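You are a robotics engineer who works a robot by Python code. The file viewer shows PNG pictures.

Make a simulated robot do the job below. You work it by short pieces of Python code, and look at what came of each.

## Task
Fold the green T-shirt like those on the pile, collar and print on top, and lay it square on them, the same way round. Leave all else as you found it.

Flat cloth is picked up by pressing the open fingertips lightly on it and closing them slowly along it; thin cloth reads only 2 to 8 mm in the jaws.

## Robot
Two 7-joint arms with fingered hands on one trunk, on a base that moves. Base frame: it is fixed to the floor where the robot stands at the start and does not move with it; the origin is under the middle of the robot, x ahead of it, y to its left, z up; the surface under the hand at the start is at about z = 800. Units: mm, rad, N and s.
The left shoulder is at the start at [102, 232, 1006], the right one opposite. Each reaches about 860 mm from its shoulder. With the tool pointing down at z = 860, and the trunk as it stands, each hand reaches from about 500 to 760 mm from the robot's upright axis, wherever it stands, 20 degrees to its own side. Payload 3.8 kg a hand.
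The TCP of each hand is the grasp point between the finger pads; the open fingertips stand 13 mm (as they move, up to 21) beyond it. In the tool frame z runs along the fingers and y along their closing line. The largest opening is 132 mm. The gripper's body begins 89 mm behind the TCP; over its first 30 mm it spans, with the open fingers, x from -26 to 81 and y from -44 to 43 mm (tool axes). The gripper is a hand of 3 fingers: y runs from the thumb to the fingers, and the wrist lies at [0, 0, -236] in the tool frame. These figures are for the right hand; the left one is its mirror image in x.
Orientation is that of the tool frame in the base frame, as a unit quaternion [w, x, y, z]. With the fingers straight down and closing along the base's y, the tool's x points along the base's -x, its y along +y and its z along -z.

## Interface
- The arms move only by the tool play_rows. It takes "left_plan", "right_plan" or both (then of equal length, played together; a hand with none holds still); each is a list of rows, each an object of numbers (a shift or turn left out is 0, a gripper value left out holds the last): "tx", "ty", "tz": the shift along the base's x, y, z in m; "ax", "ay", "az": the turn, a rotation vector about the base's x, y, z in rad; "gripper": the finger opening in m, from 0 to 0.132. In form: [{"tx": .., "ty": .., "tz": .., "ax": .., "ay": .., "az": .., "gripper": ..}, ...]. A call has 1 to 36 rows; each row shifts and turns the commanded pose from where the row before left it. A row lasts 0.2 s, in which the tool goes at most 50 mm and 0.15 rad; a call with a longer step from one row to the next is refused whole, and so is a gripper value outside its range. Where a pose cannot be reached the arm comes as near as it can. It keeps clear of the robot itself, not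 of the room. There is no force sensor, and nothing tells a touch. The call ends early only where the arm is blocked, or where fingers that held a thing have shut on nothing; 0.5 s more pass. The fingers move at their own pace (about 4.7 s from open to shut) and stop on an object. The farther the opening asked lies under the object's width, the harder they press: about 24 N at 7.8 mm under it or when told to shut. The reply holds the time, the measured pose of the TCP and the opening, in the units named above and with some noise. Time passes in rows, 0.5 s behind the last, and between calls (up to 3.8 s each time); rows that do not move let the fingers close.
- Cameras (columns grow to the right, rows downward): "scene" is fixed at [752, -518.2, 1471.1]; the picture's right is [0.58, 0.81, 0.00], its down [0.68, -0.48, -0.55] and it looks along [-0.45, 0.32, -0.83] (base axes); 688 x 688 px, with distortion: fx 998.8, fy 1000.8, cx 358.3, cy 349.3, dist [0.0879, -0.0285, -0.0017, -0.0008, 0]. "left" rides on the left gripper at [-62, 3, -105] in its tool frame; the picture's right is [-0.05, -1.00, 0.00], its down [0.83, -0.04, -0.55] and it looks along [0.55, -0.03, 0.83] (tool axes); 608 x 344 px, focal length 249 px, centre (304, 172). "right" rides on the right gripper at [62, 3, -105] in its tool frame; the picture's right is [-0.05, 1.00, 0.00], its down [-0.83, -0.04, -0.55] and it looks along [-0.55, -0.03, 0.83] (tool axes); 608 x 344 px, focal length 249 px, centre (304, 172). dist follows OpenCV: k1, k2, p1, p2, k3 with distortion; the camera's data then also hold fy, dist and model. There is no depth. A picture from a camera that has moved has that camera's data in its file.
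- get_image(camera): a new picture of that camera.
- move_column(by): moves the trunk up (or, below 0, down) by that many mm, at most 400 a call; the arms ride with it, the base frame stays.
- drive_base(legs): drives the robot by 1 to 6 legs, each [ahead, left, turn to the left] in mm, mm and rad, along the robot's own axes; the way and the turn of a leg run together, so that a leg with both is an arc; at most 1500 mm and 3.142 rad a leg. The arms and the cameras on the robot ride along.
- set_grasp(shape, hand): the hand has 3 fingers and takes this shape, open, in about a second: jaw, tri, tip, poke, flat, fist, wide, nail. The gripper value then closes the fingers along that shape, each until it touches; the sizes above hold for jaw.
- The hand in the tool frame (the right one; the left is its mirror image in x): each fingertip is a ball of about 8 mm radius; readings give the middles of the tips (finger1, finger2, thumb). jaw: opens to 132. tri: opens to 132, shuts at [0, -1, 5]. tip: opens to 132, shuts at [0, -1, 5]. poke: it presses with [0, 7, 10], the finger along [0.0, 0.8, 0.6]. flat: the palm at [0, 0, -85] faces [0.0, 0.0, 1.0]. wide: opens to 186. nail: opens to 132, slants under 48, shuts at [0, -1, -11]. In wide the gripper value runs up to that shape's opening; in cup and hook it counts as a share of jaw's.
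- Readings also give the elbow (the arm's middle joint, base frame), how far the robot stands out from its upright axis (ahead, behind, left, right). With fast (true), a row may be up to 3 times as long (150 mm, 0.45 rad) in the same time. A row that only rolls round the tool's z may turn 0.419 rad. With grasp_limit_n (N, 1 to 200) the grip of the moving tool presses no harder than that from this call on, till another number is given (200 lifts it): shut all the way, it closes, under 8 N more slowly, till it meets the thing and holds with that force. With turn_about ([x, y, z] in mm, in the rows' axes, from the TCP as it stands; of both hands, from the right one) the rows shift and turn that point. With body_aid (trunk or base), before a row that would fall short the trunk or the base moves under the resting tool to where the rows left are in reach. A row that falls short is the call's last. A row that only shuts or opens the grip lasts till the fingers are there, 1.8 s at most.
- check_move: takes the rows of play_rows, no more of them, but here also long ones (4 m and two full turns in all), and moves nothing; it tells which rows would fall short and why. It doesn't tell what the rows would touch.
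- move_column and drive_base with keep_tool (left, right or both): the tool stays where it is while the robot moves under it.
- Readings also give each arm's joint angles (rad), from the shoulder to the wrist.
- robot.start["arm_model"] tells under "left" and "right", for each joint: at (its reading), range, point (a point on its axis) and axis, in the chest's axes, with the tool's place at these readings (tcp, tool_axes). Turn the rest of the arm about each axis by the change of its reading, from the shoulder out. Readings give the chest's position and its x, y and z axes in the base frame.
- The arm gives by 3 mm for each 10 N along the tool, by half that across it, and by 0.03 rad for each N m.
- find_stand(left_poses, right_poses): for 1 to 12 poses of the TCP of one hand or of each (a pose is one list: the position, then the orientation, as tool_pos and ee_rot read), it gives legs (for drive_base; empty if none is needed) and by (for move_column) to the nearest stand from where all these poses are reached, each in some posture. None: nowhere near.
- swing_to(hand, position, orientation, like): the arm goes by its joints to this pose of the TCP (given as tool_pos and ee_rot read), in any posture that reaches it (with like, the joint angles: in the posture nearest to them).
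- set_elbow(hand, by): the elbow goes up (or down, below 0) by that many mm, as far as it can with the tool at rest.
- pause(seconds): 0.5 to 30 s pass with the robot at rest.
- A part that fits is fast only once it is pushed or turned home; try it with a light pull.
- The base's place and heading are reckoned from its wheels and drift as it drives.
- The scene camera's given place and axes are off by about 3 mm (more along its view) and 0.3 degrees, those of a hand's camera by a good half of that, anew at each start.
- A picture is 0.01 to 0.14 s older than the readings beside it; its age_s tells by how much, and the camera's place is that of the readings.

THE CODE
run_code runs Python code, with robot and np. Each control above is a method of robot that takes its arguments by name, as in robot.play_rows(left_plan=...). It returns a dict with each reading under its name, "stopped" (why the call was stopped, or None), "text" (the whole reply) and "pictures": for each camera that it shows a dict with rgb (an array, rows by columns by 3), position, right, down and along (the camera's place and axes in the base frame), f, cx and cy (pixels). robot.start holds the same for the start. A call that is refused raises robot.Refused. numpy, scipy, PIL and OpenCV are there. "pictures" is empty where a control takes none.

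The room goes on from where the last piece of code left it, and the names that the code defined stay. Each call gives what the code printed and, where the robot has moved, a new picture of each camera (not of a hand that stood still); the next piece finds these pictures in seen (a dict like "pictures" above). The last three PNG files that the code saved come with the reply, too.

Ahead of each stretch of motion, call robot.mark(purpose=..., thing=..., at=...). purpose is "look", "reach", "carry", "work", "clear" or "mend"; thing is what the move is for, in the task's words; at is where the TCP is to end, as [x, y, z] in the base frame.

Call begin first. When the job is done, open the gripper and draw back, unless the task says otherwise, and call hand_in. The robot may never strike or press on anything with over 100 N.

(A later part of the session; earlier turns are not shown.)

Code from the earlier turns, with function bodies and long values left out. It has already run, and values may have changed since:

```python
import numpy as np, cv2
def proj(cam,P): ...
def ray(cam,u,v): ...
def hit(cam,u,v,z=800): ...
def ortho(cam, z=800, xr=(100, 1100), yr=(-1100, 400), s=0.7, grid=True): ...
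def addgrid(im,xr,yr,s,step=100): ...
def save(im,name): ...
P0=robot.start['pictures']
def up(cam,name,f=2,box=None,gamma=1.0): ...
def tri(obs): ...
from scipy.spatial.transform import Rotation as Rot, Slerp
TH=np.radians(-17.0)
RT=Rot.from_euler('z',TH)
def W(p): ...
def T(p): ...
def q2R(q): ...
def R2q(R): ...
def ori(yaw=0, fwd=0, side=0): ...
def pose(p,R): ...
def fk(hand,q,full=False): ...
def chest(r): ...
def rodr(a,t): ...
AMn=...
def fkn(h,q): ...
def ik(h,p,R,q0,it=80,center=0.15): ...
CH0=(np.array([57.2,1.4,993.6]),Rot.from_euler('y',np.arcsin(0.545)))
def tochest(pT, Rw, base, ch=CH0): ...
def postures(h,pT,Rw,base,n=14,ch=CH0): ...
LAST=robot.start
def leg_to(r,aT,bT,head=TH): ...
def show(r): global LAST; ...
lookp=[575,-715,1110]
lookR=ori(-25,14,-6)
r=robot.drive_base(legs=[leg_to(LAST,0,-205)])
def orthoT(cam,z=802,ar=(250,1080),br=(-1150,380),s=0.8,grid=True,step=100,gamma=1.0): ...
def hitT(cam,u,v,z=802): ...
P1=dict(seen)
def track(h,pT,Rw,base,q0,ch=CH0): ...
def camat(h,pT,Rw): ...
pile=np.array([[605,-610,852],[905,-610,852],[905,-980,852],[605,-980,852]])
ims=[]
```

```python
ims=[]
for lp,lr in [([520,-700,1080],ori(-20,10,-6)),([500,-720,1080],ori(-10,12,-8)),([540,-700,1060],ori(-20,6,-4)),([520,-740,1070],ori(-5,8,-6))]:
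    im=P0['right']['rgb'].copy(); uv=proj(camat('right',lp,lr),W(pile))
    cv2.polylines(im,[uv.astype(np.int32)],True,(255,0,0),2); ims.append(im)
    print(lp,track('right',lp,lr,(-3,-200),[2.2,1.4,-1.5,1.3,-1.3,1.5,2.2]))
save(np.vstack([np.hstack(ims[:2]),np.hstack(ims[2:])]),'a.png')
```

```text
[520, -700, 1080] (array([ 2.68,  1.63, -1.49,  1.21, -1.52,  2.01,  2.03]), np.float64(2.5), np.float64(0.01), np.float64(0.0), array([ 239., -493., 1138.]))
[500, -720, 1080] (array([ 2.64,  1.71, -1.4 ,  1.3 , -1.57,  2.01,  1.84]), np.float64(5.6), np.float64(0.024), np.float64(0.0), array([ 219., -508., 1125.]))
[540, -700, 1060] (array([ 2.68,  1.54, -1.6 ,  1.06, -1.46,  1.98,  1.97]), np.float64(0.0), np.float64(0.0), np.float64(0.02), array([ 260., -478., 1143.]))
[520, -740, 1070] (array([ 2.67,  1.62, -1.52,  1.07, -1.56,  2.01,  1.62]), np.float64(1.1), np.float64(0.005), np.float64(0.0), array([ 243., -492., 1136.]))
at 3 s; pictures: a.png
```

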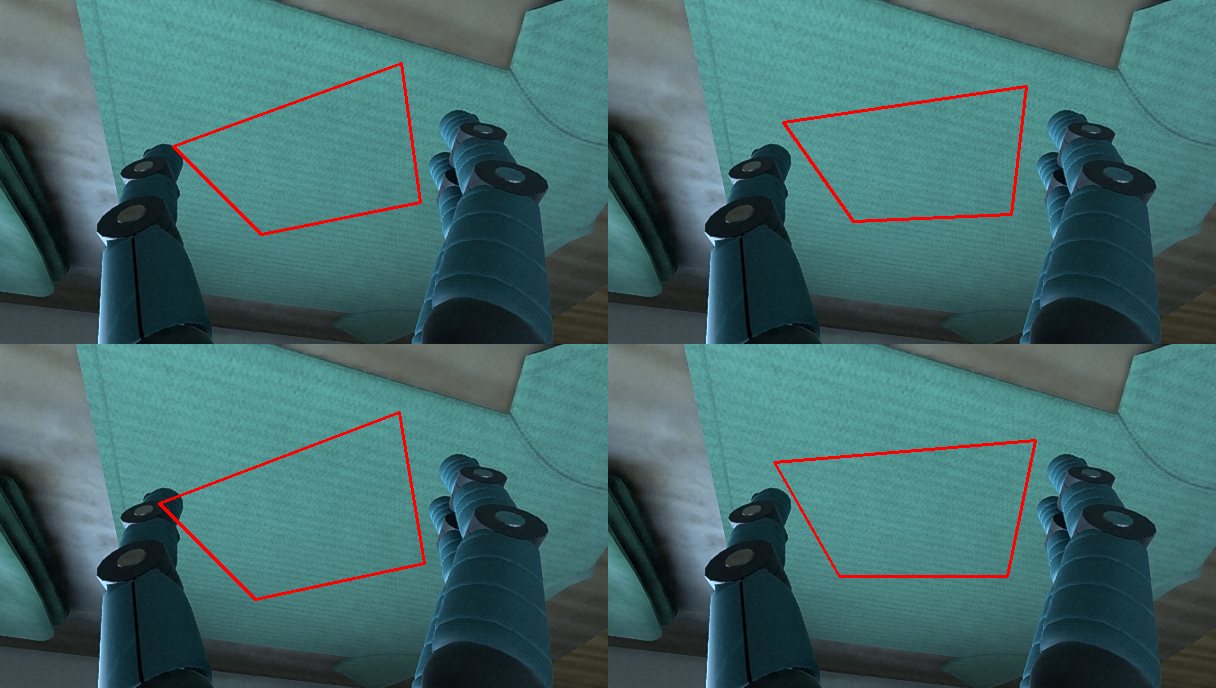

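```python
lp,lr=[535,-745,1050],ori(-5,13,-8)
t=track('right',lp,lr,(-3,-200),[2.2,1.4,-1.5,1.3,-1.3,1.5,2.2]); print(t)
robot.mark(purpose='look',thing='the pile of folded shirts',at=[float(v) for v in W(lp)])
r=robot.swing_to(hand='right',position=[float(v) for v in W(lp)],orientation=R2q(lr),like=[float(v) for v in t[0]]); show(r)
c=robot.get_image(camera='right')['pictures']['right']; PILE1=c
up(c,'r.png',2.5,gamma=.8); save(orthoT(c,852,(500,1050),(-1100,-450),1.6,step=50),'a.png')
```

```text
(array([ 2.52,  1.68, -1.39,  1.19, -1.59,  1.91,  1.66]), np.float64(0.0), np.float64(0.0), np.float64(0.1), array([ 232., -506., 1118.]))
t 9.9 stopped None
left [ 436.3 -250.5  957.9] z [ 0. -0. -1.] y [ 0.01  1.   -0.  ] w 131.8 q [ 2.53  0.67 -1.29  1.59 -1.15  1.71 -0.05]
right [ 534.7 -745.3 1049.7] z [ 0.22 -0.14 -0.97] y [ 0.08  0.99 -0.12] w 131.8 q [ 2.45  1.68 -1.28  1.18 -1.62  1.93  1.65]
base [  -3.56 -200.4 ] -0.1 chest [  56.19 -196.77  992.9 ] [0.8006, -0.2474, -0.5458] [-291.0, 190.0]
at 10 s; pictures: scene, right, r.png, a.png
```

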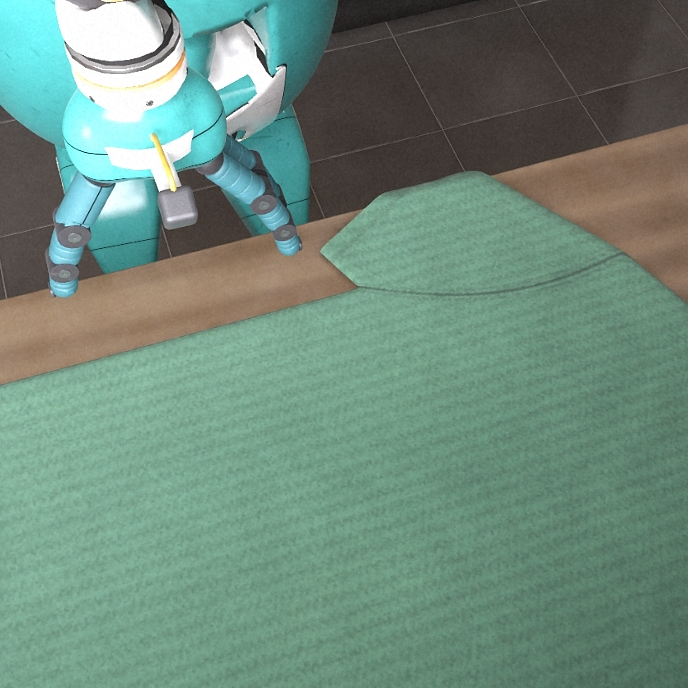

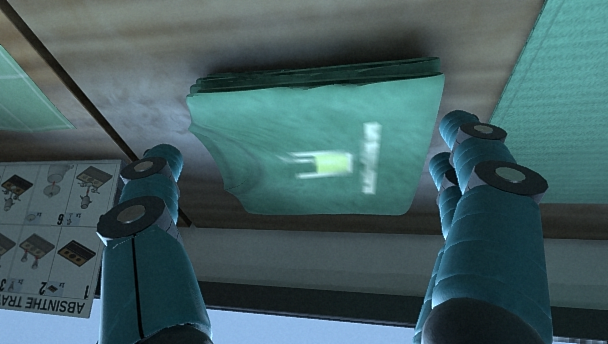

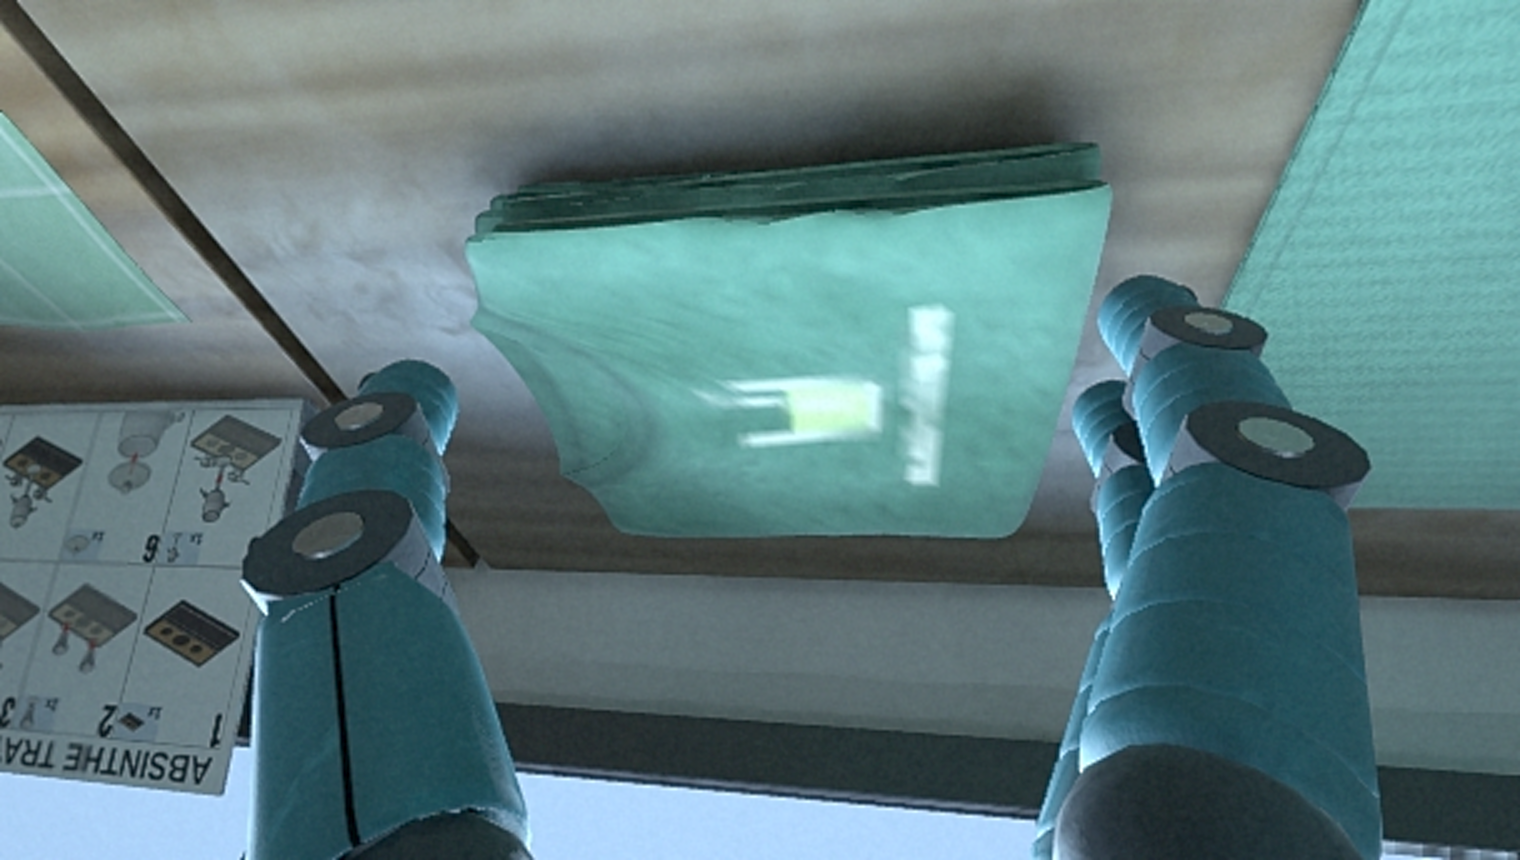

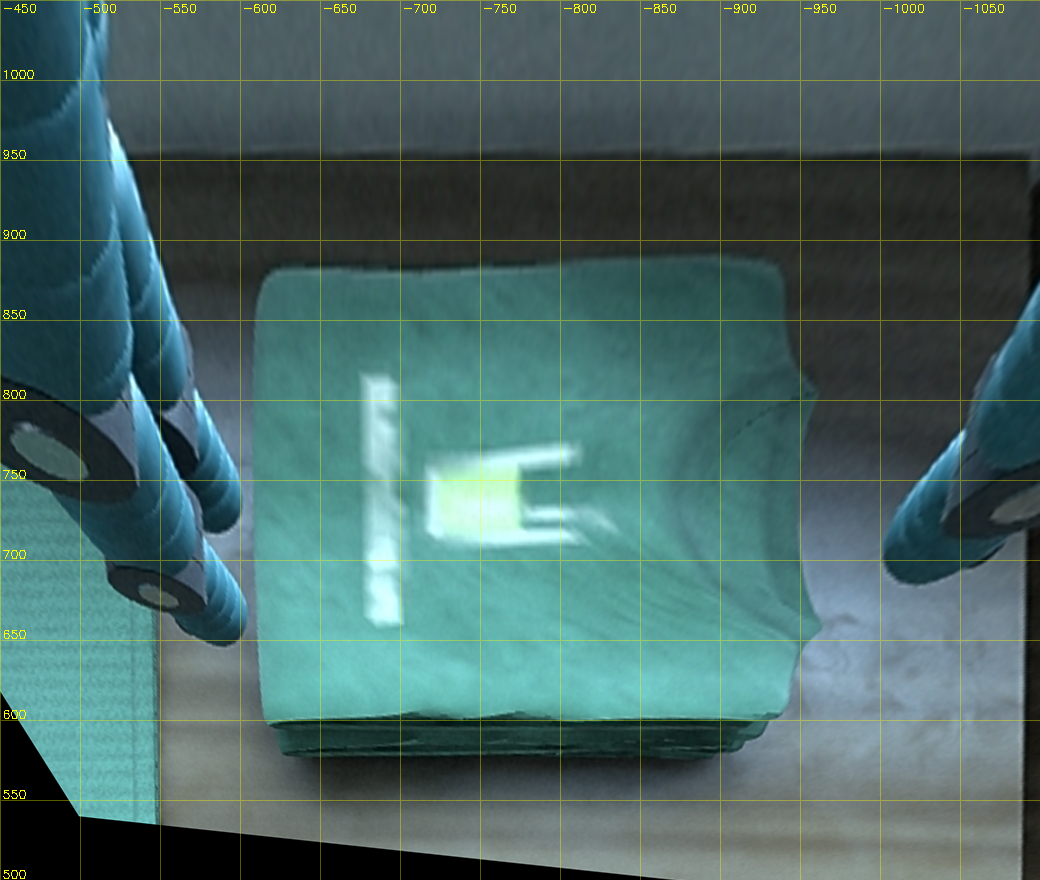

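```python
def triT(obs):
    p,e=tri(obs); return T(p).round(1),e
print('hem near corner',triT([(P1['left'],546.5,128),(P1['right'],397,125)]))
print('pile print a',triT([(P1['right'],270,295),(PILE1,365,123)]),triT([(P1['right'],283,295),(PILE1,381,124)]))
print('pile print b',triT([(P1['right'],278,337),(PILE1,362,193)]))
print('pile corner',triT([(P1['right'],322,269),(PILE1,444,74)]),triT([(P1['right'],318,248),(PILE1,438,57)]))
up(P1['right'],'r.png',5,(170,230,400,344))
A=[orthoT(c,803,(250,1080),(-620,250),0.8,gamma=.8) for c in (P0['scene'],P0['left'],P0['right'],PILE1)]
save(np.vstack([np.hstack(A[:2]),np.hstack(A[2:])]),'a.png')
```

```text
hem near corner (array([ 397.1, -521.5,  806.7]), [2.5, 2.5])
pile print a (array([ 666.3, -696.6,  846.4]), [2.5, 2.5]) (array([ 669.8, -675.2,  845.2]), [2.0, 2.0])
pile print b (array([ 821.7, -697.2,  846.1]), [0.4, 0.4])
pile corner (array([ 603.4, -610.9,  844.3]), [2.2, 2.2]) (array([ 596. , -613.5,  813.1]), [0.1, 0.1])
at 10 s; pictures: r.png, a.png
```

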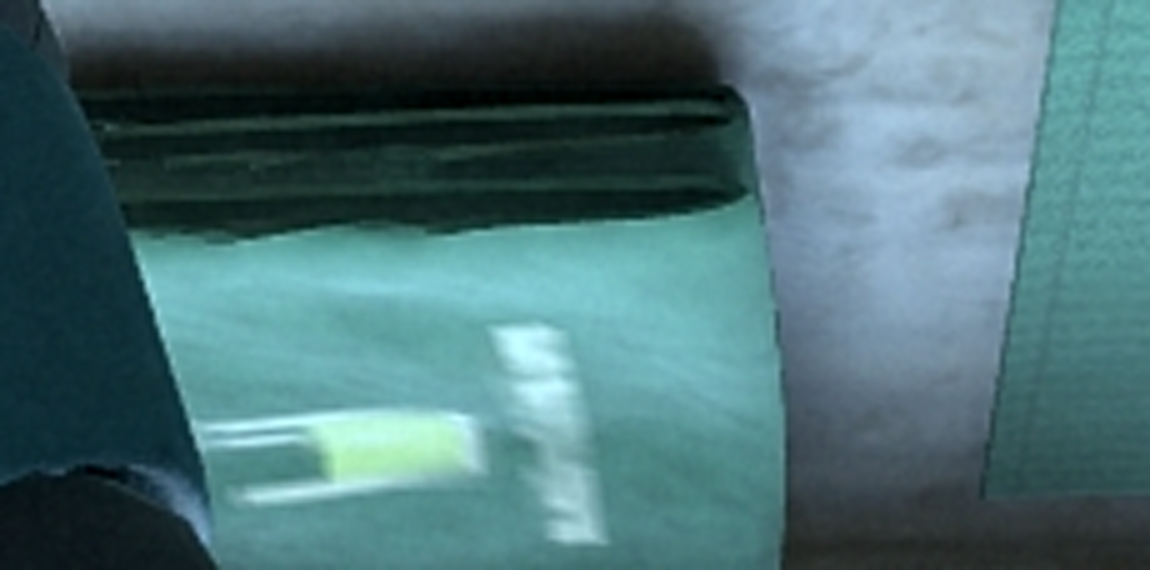

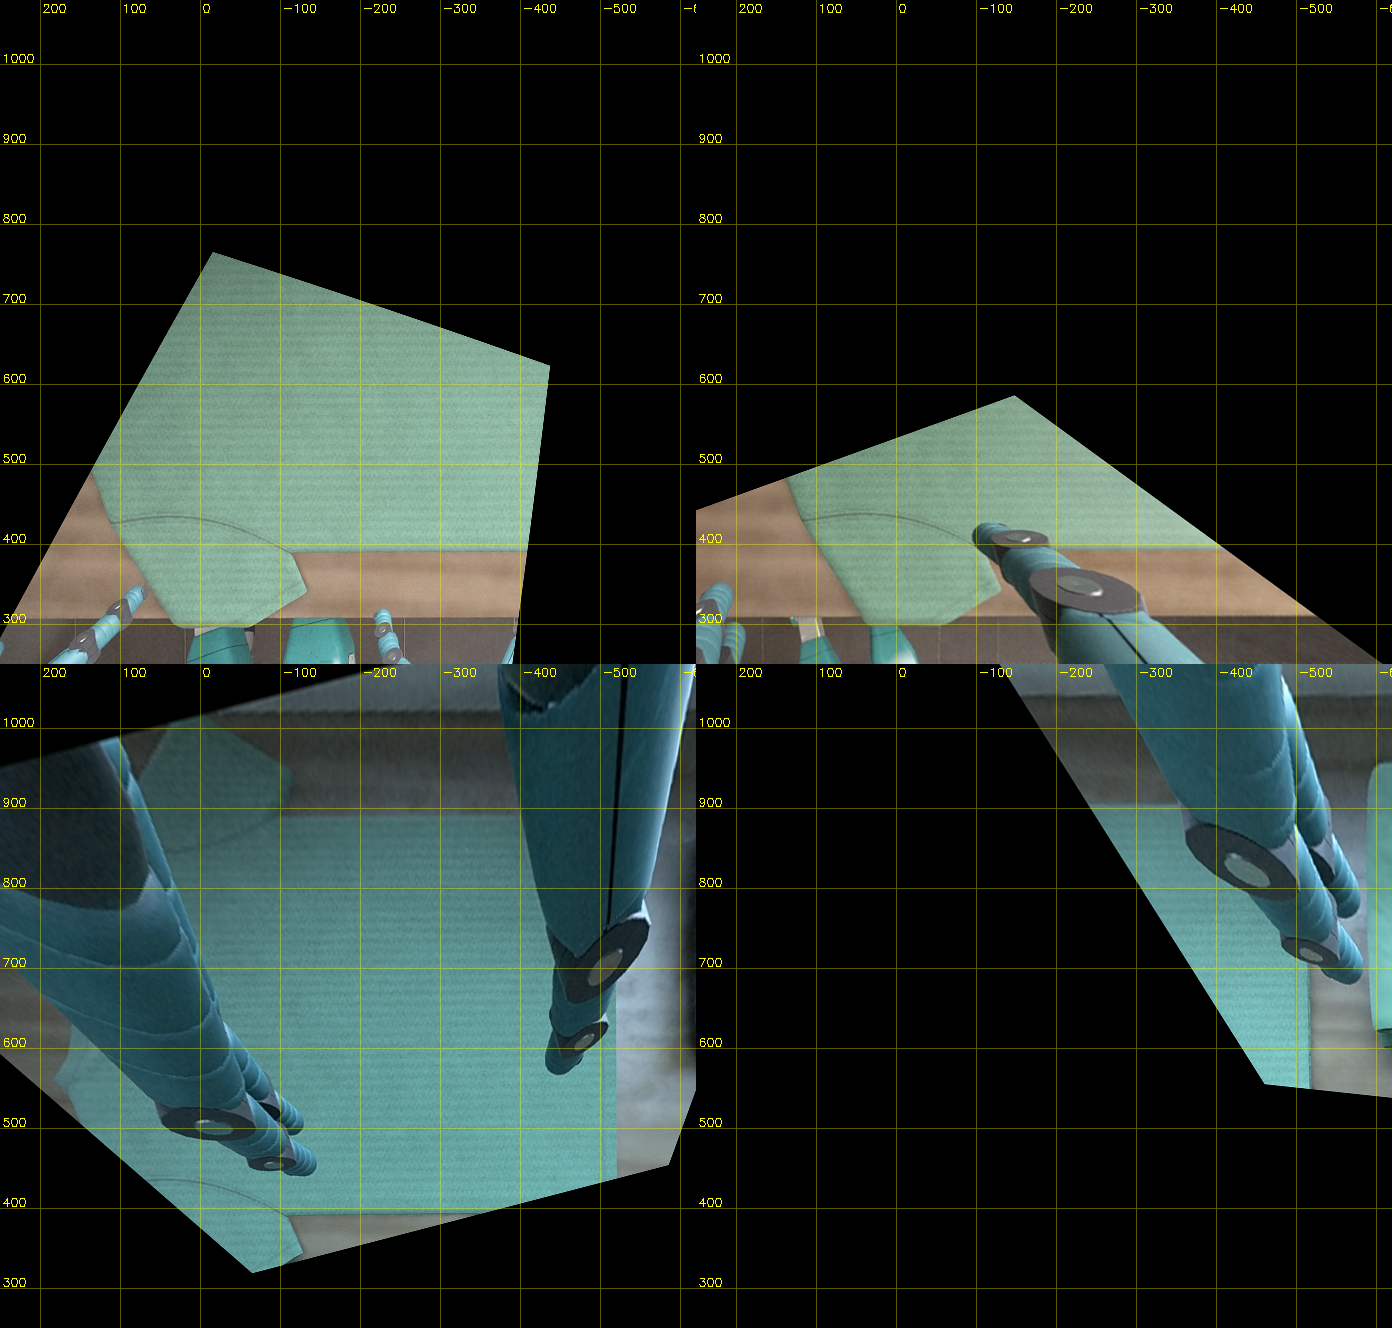

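```python
CMD={}
def sync(r,hands=('left','right')):
    for h in hands: CMD[h]=(T(r[h+'_tool_pos']),q2R(r[h+'_ee_rot']))
sync(LAST)
def mkrows(h,poses,grips=None):
    p,R=CMD[h]; rows=[]
    for i,(p1,R1) in enumerate(poses):
        d=W(np.asarray(p1,float)-p)/1000; w=(R1*R.inv()).as_rotvec()
        row=dict(tx=float(d[0]),ty=float(d[1]),tz=float(d[2]),ax=float(w[0]),ay=float(w[1]),az=float(w[2]))
        if grips is not None and grips[i] is not None: row['gripper']=float(grips[i])/1000
        rows.append(row); p,R=np.asarray(p1,float),R1
    return rows
def ease(n,k=0.6):
    t=np.arange(1,n+1)/n; return (1-k)*t+k*(1-np.cos(np.pi*t))/2
def curve(h,ctrl,R1,n,k=0.6,rot_end=1.0):
    # Bezier from the commanded pose through the control points
    p0,R0=CMD[h]; C=np.array([p0]+[np.asarray(c,float) for c in ctrl]); from math import comb
    u=np.linspace(0,1,400); m=len(C)-1
    B=sum(comb(m,i)*(u**i*(1-u)**(m-i))[:,None]*C[i] for i in range(m+1))
    s=np.r_[0,np.cumsum(np.linalg.norm(np.diff(B,axis=0),axis=1))]+u*1e-6; s/=s[-1]
    w=(R1*R0.inv()).as_rotvec()
    return [(np.array([np.interp(t,s,B[:,j]) for j in range(3)]),Rot.from_rotvec(w*min(1,t/rot_end))*R0) for t in ease(n,k)]
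def plans(L=None,R=None,gl=None,gr=None):
    kw={}
    if L is not None: kw['left_plan']=mkrows('left',L,gl if gl is None or hasattr(gl,'__len__') else [gl]*len(L))
    if R is not None: kw['right_plan']=mkrows('right',R,gr if gr is None or hasattr(gr,'__len__') else [gr]*len(R))
    return kw
def chk(L=None,R=None):
    kw=plans(L,R)
    for k,v in kw.items(): print(k,len(v),'max step',round(max(np.linalg.norm([x['tx'],x['ty'],x['tz']]) for x in v)*1000,1),round(max(np.linalg.norm([x['ax'],x['ay'],x['az']]) for x in v),3))
    print(robot.check_move(**kw)['text'])
def play(L=None,R=None,gl=None,gr=None,quiet=False,**k):
    global LAST
    r=robot.play_rows(**plans(L,R,gl,gr),**k)
    if L is not None: CMD['left']=(np.asarray(L[-1][0],float),L[-1][1])
    if R is not None: CMD['right']=(np.asarray(R[-1][0],float),R[-1][1])
    LAST=r
    if not quiet: show(r)
    if r['stopped']: print('STOPPED',r['text'])
    return r
def tips(r,h): return T(q2R(r[h+'_ee_rot']).apply(np.array(r[h+'_fingertips']))+r[h+'_tool_pos'])
def mark(purpose,thing,pT): robot.mark(purpose=purpose,thing=thing,at=[float(v) for v in W(pT)])
print(track('left',[340,5,815],ori(0),(-3,-200),LAST['left_joint angles']))
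print(track('right',[418,-478,815],ori(0),(-3,-200),LAST['right_joint angles']))
L=curve('left',[[400,-20,930],[342,5,850]],ori(0),16); R=curve('right',[[430,-500,960],[418,-478,850]],ori(0),16)
chk(L,R)
```

```text
(array([ 2.06,  1.55, -1.23,  2.51, -1.33,  1.49, -0.12]), np.float64(3.2), np.float64(0.01), np.float64(0.0), array([ 280.,  498., 1067.]))
(array([ 2.12,  1.68, -1.42,  2.24, -1.35,  1.47,  2.59]), np.float64(0.0), np.float64(0.0), np.float64(0.27), array([ 242., -515., 1076.]))
left_plan 16 max step 25.6 0.001
right_plan 16 max step 30.6 0.023
every row is in reach
left fingertips at the last pose, as now bent (base frame): [[361.0, -28.0, 845.0], [338.0, -21.0, 845.0], [306.0, -167.0, 846.0]]
right fingertips at the last pose, as now bent (base frame): [[271.0, -505.0, 845.0], [294.0, -512.0, 845.0], [238.0, -651.0, 846.0]]
at 10 s; pictures: scene
```

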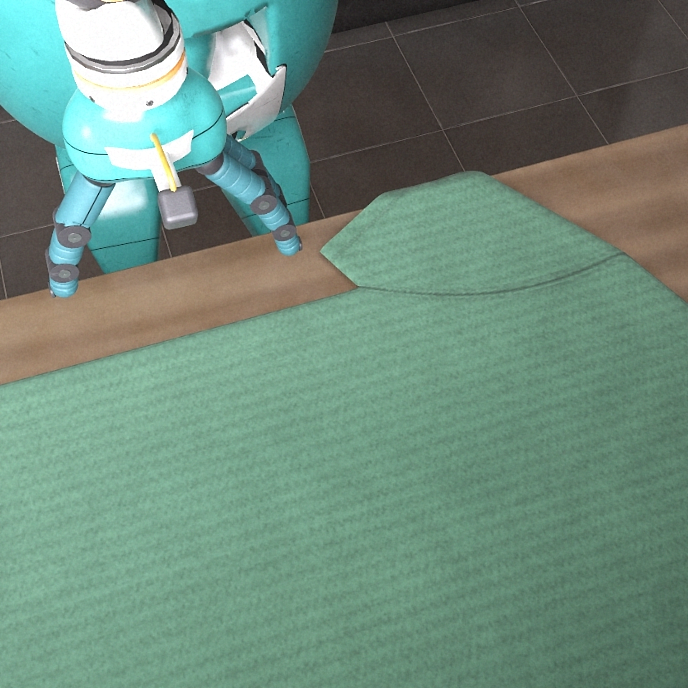

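```python
print(track('left',[348,3,815],ori(0,-2),(-3,-200),LAST['left_joint angles']))
L=curve('left',[[400,-20,930],[348,3,850]],ori(0,-2),16); R=curve('right',[[430,-500,960],[418,-478,850]],ori(0),16)
chk(L+[([348,3,812],ori(0,-2))],R+[([418,-478,812],ori(0))])
mark('reach','green T-shirt, near sleeve and hem corner',[348,3,820])
r=play(L,R,50,50)
for h in ('left','right'): print(h,r[h+'_fingertips'],tips(r,h))
```

```text
(array([ 2.11,  1.53, -1.3 ,  2.47, -1.3 ,  1.49, -0.16]), np.float64(0.0), np.float64(0.0), np.float64(0.05), array([ 286.,  494., 1071.]))
left_plan 17 max step 38.0 0.003
right_plan 17 max step 38.0 0.023
every row is in reach
left fingertips at the last pose, as now bent (base frame): [[367.0, -31.0, 806.0], [344.0, -24.0, 807.0], [312.0, -170.0, 808.0]]
right fingertips at the last pose, as now bent (base frame): [[271.0, -505.0, 807.0], [294.0, -512.0, 807.0], [238.0, -651.0, 808.0]]
t 13.6 stopped None
left [347.3   3.2 849.8] z [-0.03  0.   -1.  ] y [0. 1. 0.] w 50.3 q [ 2.2   1.54 -1.26  2.45 -1.19  1.55 -0.15]
right [ 418.3 -478.1  850.3] z [ 0.01  0.   -1.  ] y [0.01 1.   0.  ] w 48.8 q [ 2.22  1.7  -1.42  2.22 -1.27  1.54  2.58]
base [  -3.56 -200.4 ] -0.1 chest [  56.06 -196.7   993.4 ] [0.8009, -0.2475, -0.5453] [-291.0, 190.0]
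left [[-12.3, 33.1, 4.6], [12.5, 33.5, 5.4], [-0.5, -34.9, 4.1]] [[359.64  36.25 844.87]
 [334.83  36.76 844.83]
 [347.57 -31.7  845.64]]
right [[12.4, 32.6, 4.7], [-12.0, 33.2, 4.6], [0.1, -33.9, 4.8]] [[ 406.09 -445.42  845.56]
 [ 430.5  -444.98  845.8 ]
 [ 417.97 -512.    845.47]]
at 14 s; pictures: scene, right, left
```

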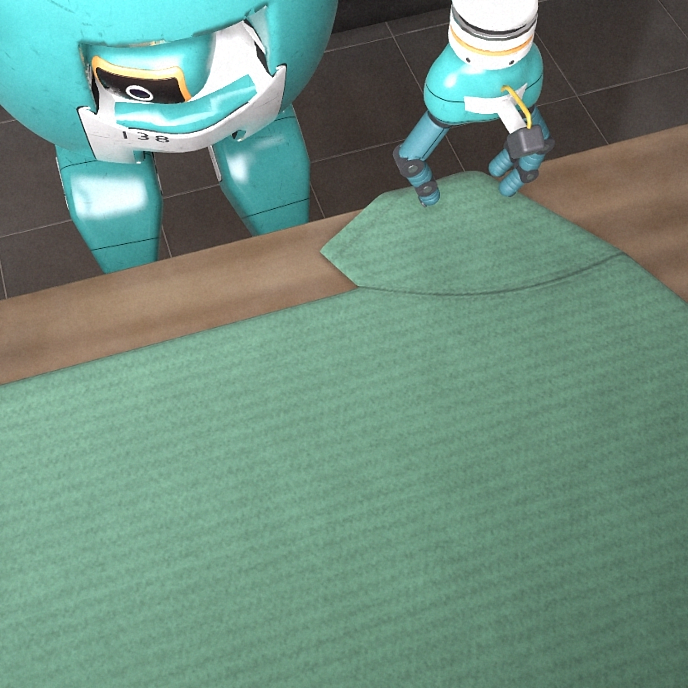

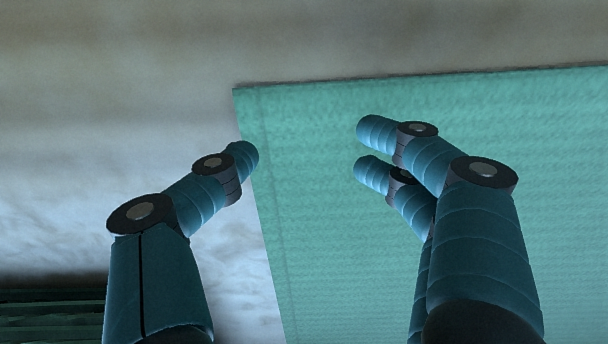

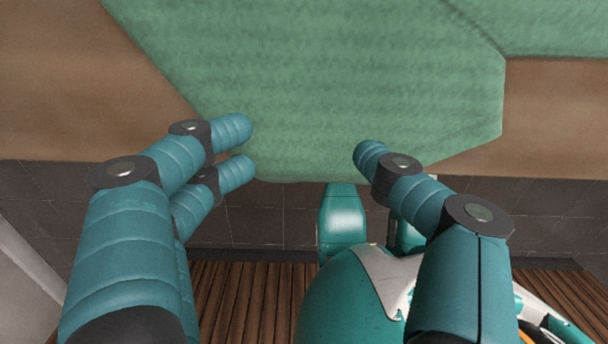

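```python
P2=dict(seen)
print('hem corner',triT([(P1['right'],397,125),(P2['right'],232,88)]),triT([(P1['left'],546.5,128),(P2['right'],232,88)]))
print('sleeve corner',triT([(P1['left'],197,155),(P2['left'],501,134),(P0['left'],426,200)]),triT([(P2['scene'],320,251),(P2['left'],501,134)]))
print('armpit',triT([(P2['scene'],358,287),(P2['left'],506,56)]))
def overlay(h,r,cam,z=802,f=2):
    im=cv2.resize(cam['rgb'],None,fx=f,fy=f,interpolation=cv2.INTER_CUBIC)
    for p in tips(r,h):
        for zz,col in ((p[2],(255,255,0)),(z,(255,0,0))):
            u=proj(cam,W([p[0],p[1],zz]))*f; cv2.circle(im,(int(u[0]),int(u[1])),5,col,2)
    return im
save(np.vstack([overlay('right',LAST,seen['right']),overlay('left',LAST,seen['left'])]),'a.png')
print(hitT(P2['right'],232,88,803))
for p in tips(LAST,'left'): print(proj(seen['scene'],W(p)))
up(seen['scene'],'b.png',4,(380,110,580,240))
```

```text
hem corner (array([ 395. , -519.7,  804.9]), [0.6, 0.6]) (array([ 396.8, -521.5,  805.5]), [3.1, 3.1])
sleeve corner (array([ 345.2, -128.4,  805.4]), [1.0, 1.5, 1.7]) (array([ 341.4, -132. ,  800.3]), [1.1, 1.1])
armpit (array([ 388.3, -112.3,  798.5]), [2.1, 2.1])
[ 395.  -520.1  803. ]
[516.05 184.42]
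[505.  163.8]
[435.43 193.17]
at 14 s; pictures: a.png, b.png
```

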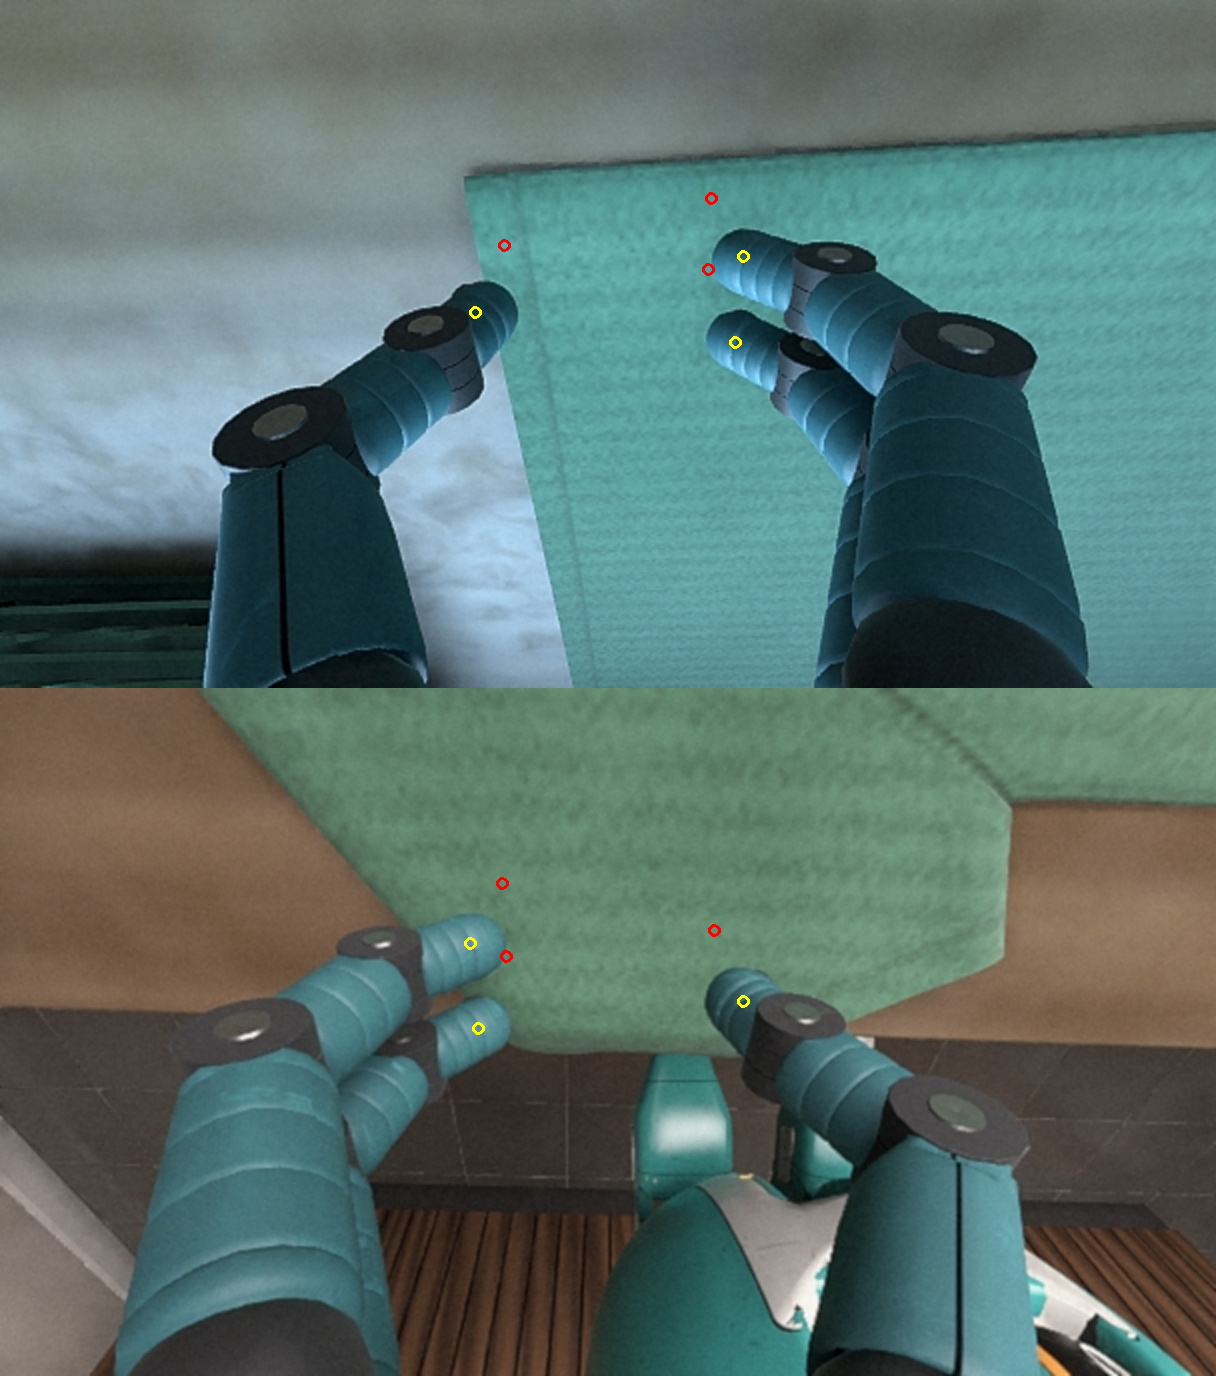

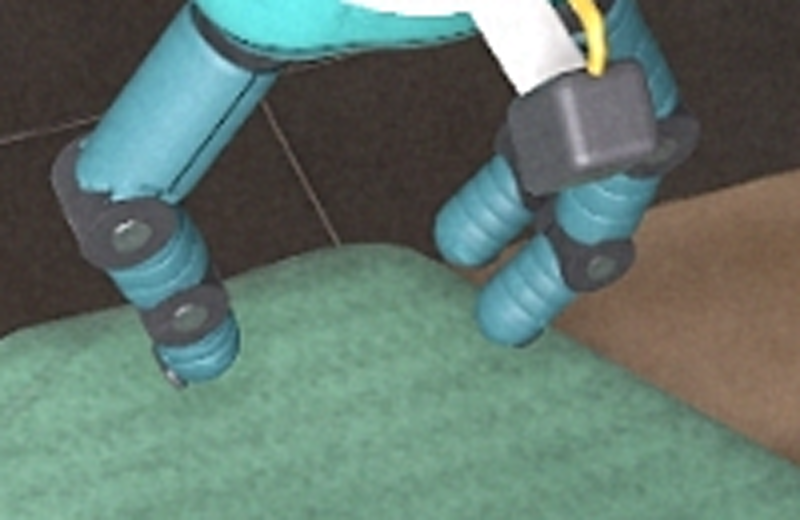

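```python
def zs(h,z,n,**k):
    p,R=CMD[h]; return curve(h,[[p[0],p[1],z]],R,n,**k)
def rep(r,hands=('left','right')):
    for h in hands:
        e=T(r[h+'_tool_pos'])-CMD[h][0]; dr=(RT.inv()*q2R(r[h+'_ee_rot'])*CMD[h][1].inv()*RT).as_rotvec()
        print('  ',h,'cmd',CMD[h][0].round(1),'err',e.round(1),'rot',(dr*1000).round(0),'w',r[h+'_gripper_width'],'tips',np.array(r[h+'_fingertips']).ravel())
r=play(zs('left',818,4),zs('right',818,4),quiet=True); rep(r)
for z in (815,812):
    r=play(zs('left',z,1),zs('right',z,1),quiet=True); print(r['time_s']); rep(r)
    if any(r[h+'_tool_pos'][2]-z>1.2 for h in ('left','right')): break
```

```text
left cmd [348.   3. 818.] err [-0.5  0.   0.2] rot [ 1. -4. -4.] w 50.3 tips [-12.3  33.1   4.6  12.5  33.5   5.4  -0.5 -34.9   4.1]
   right cmd [ 418. -478.  818.] err [ 0.6 -0.1  1.3] rot [ 1. -8. -4.] w 48.8 tips [ 11.7  31.7   5.2 -11.9  31.9   4.7   0.1 -33.9   4.8]
15.6
   left cmd [348.   3. 815.] err [-0.4  0.4  1.8] rot [ 6. -8. -4.] w 50.3 tips [-12.3  33.1   4.6  12.5  33.5   5.4  -0.5 -34.9   4.1]
   right cmd [ 418. -478.  815.] err [ 0.7 -0.1  3.7] rot [ 1. -8. -4.] w 49.5 tips [ 11.6  32.8   5.1 -13.   32.7   5.5   0.1 -33.9   4.8]
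at 16 s; pictures: scene, right, left
```

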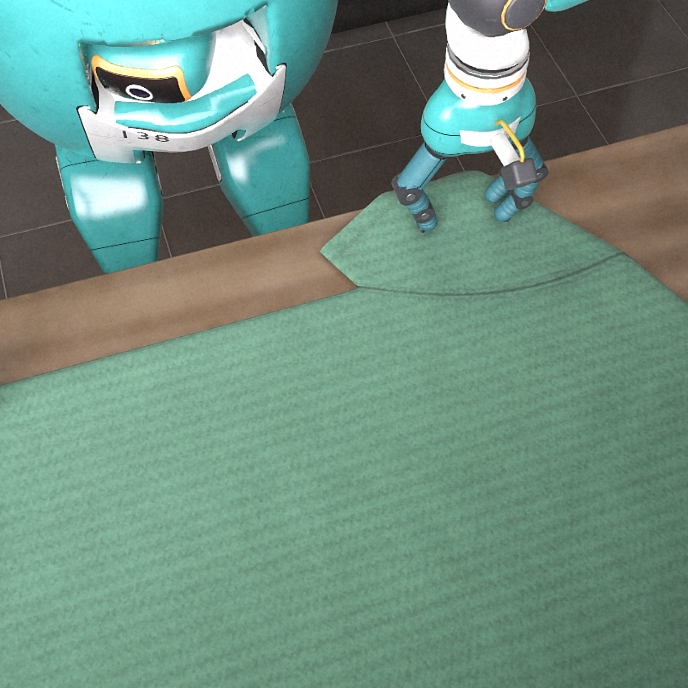

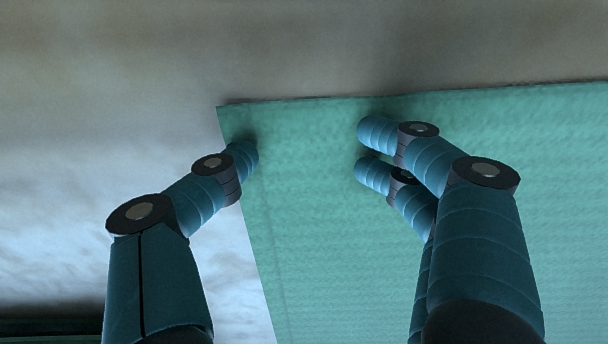

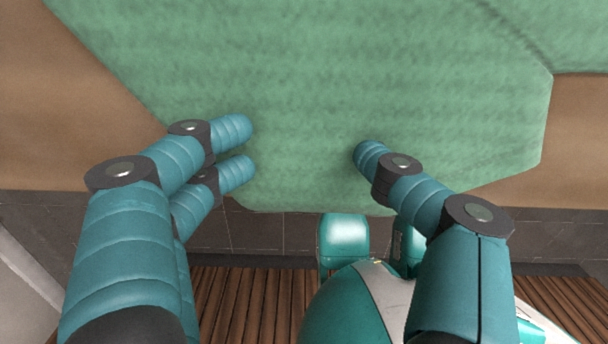

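```python
n=12
g=list(np.linspace(46,0,n))+[0]*4
L=[(np.array([348,3,814.3]),CMD['left'][1])]*(n+4)
R=[(np.array([418,-478+min(1,(i+1)/n)*22,816.2]),CMD['right'][1]) for i in range(n+4)]
r=play(L,R,g,g); rep(r)
```

```text
t 19.6 stopped None
left [347.9   3.5 814.9] z [-0.03  0.   -1.  ] y [0. 1. 0.] w 0.4 q [ 2.11  1.52 -1.29  2.48 -1.31  1.49 -0.14]
right [ 418.  -455.5  817.9] z [ 0.01  0.   -1.  ] y [0. 1. 0.] w 7.0 q [ 2.15  1.63 -1.43  2.25 -1.35  1.47  2.67]
base [  -3.56 -200.4 ] -0.1 chest [  55.87 -196.76  993.2 ] [0.801, -0.2475, -0.5451] [-291.0, 190.0]
   left cmd [348.    3.  814.3] err [-0.1  0.5  0.6] rot [ 2. -6. -4.] w 0.4 tips [-12.3   1.    1.3  11.6  -1.3   1.2   0.2  -0.3  -1. ]
   right cmd [ 418.  -456.   816.2] err [0.  0.5 1.7] rot [ 1. -6. -4.] w 7.0 tips [ 11.5   7.5   3.5 -11.9   7.    2.6   0.3  -6.2   0.8]
at 20 s; pictures: scene, right, left
```

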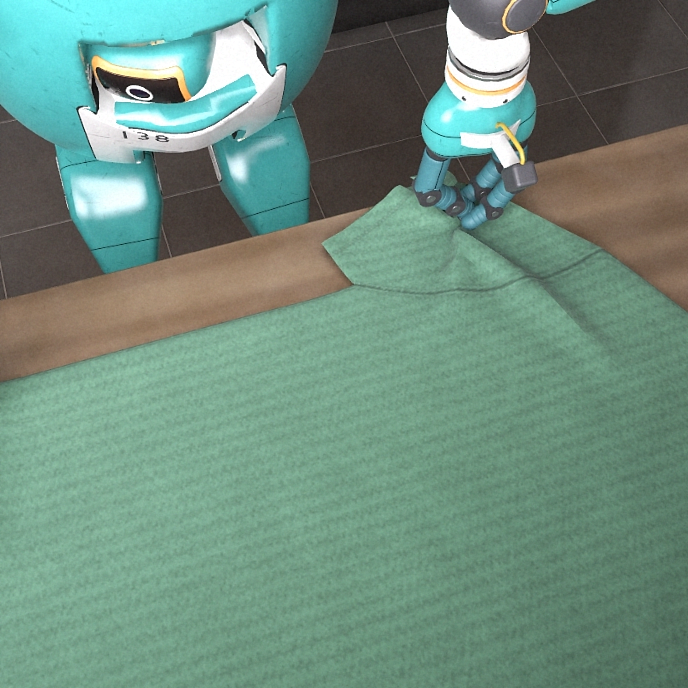

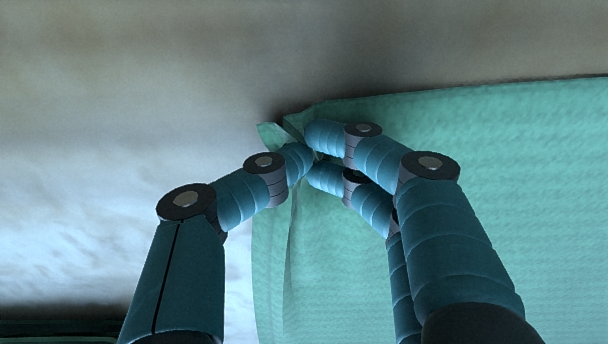

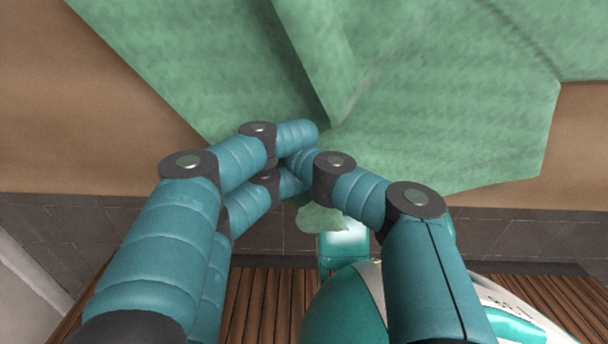

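```python
mark('work','green T-shirt, near side folded in',[500,3,960])
L=curve('left',[[366,3,848]],ori(0,-2),5); R=curve('right',[[426,-456,840]],ori(0),5)
r=play(L,R); rep(r)
```

```text
t 21.2 stopped None
left [365.9   3.2 848. ] z [-0.03  0.   -1.  ] y [0.01 1.   0.  ] w 0.0 q [ 2.16  1.51 -1.24  2.39 -1.22  1.56 -0.2 ]
right [ 425.8 -455.   840.4] z [ 0.01  0.   -1.  ] y [0. 1. 0.] w 4.3 q [ 2.19  1.62 -1.39  2.21 -1.3   1.52  2.65]
base [  -3.56 -200.4 ] -0.1 chest [  55.77 -196.79  993.5 ] [0.8009, -0.2475, -0.5453] [-291.0, 190.0]
   left cmd [366.   3. 848.] err [-0.1  0.2  0. ] rot [ 1. -4. -7.] w 0.0 tips [-12.3   1.    1.3  11.6  -1.3   1.2   0.2   0.9  -1. ]
   right cmd [ 426. -456.  840.] err [-0.2  1.   0.4] rot [ 1. -6. -4.] w 4.3 tips [ 12.5   5.8   3.4 -11.3   5.9   3.5   0.3  -6.2   0.8]
at 21 s; pictures: scene, right, left
```

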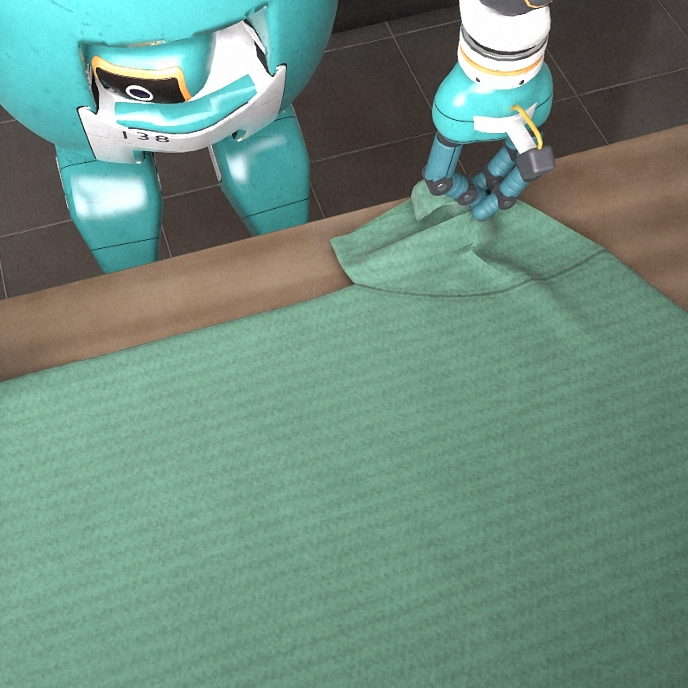

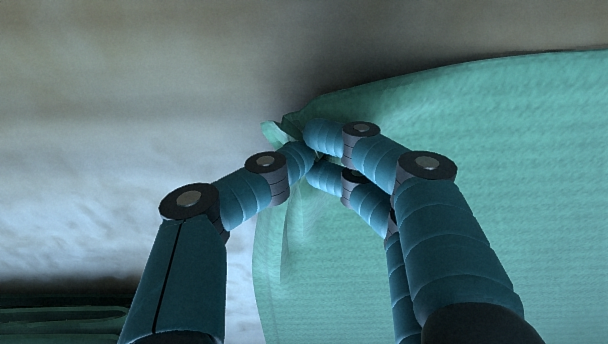

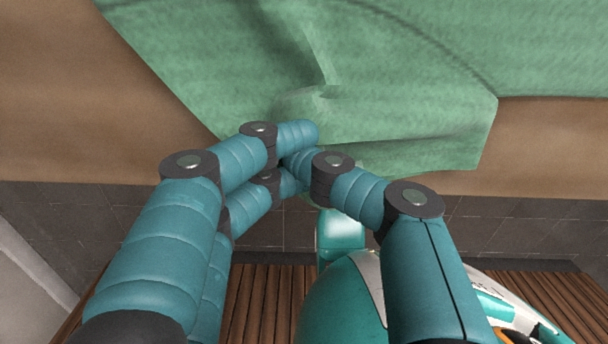

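```python
up(seen['scene'],'b.png',4,(320,130,620,340)); up(seen['left'],'l.png',5,(200,50,440,240))
for p,R in [([502,3,960],ori(0,-12)),([650,3,830],ori(0,-15)),([650,3,830],ori(0,-10))]:
    print(track('left',p,R,(-3,-200),LAST['left_joint angles']))
for p,R in [([502,-456,890],ori(0,-15)),([585,-456,828],ori(0,-30))]:
    print(track('right',p,R,(-3,-200),LAST['right_joint angles']))
```

```text
(array([ 2.58,  1.22, -1.66,  1.53, -0.96,  1.81, -0.71]), np.float64(0.0), np.float64(0.0), np.float64(0.2), array([ 337.,  406., 1149.]))
(array([ 2.3 ,  0.69, -1.84,  0.54, -1.  ,  1.78, -1.27]), np.float64(0.0), np.float64(0.0), np.float64(0.23), array([ 422.,  267., 1057.]))
(array([ 2.31,  0.82, -1.76,  0.81, -1.08,  1.66, -1.14]), np.float64(0.0), np.float64(0.0), np.float64(0.35), array([ 413.,  305., 1071.]))
(array([ 2.47,  1.32, -1.74,  1.59, -1.02,  1.72,  2.32]), np.float64(0.0), np.float64(0.0), np.float64(0.29), array([ 327., -434., 1121.]))
(array([ 2.32,  0.82, -2.03,  0.7 , -0.81,  1.91,  1.83]), np.float64(0.0), np.float64(0.0), np.float64(0.1), array([ 413., -305., 1065.]))
at 21 s; pictures: b.png, l.png
```

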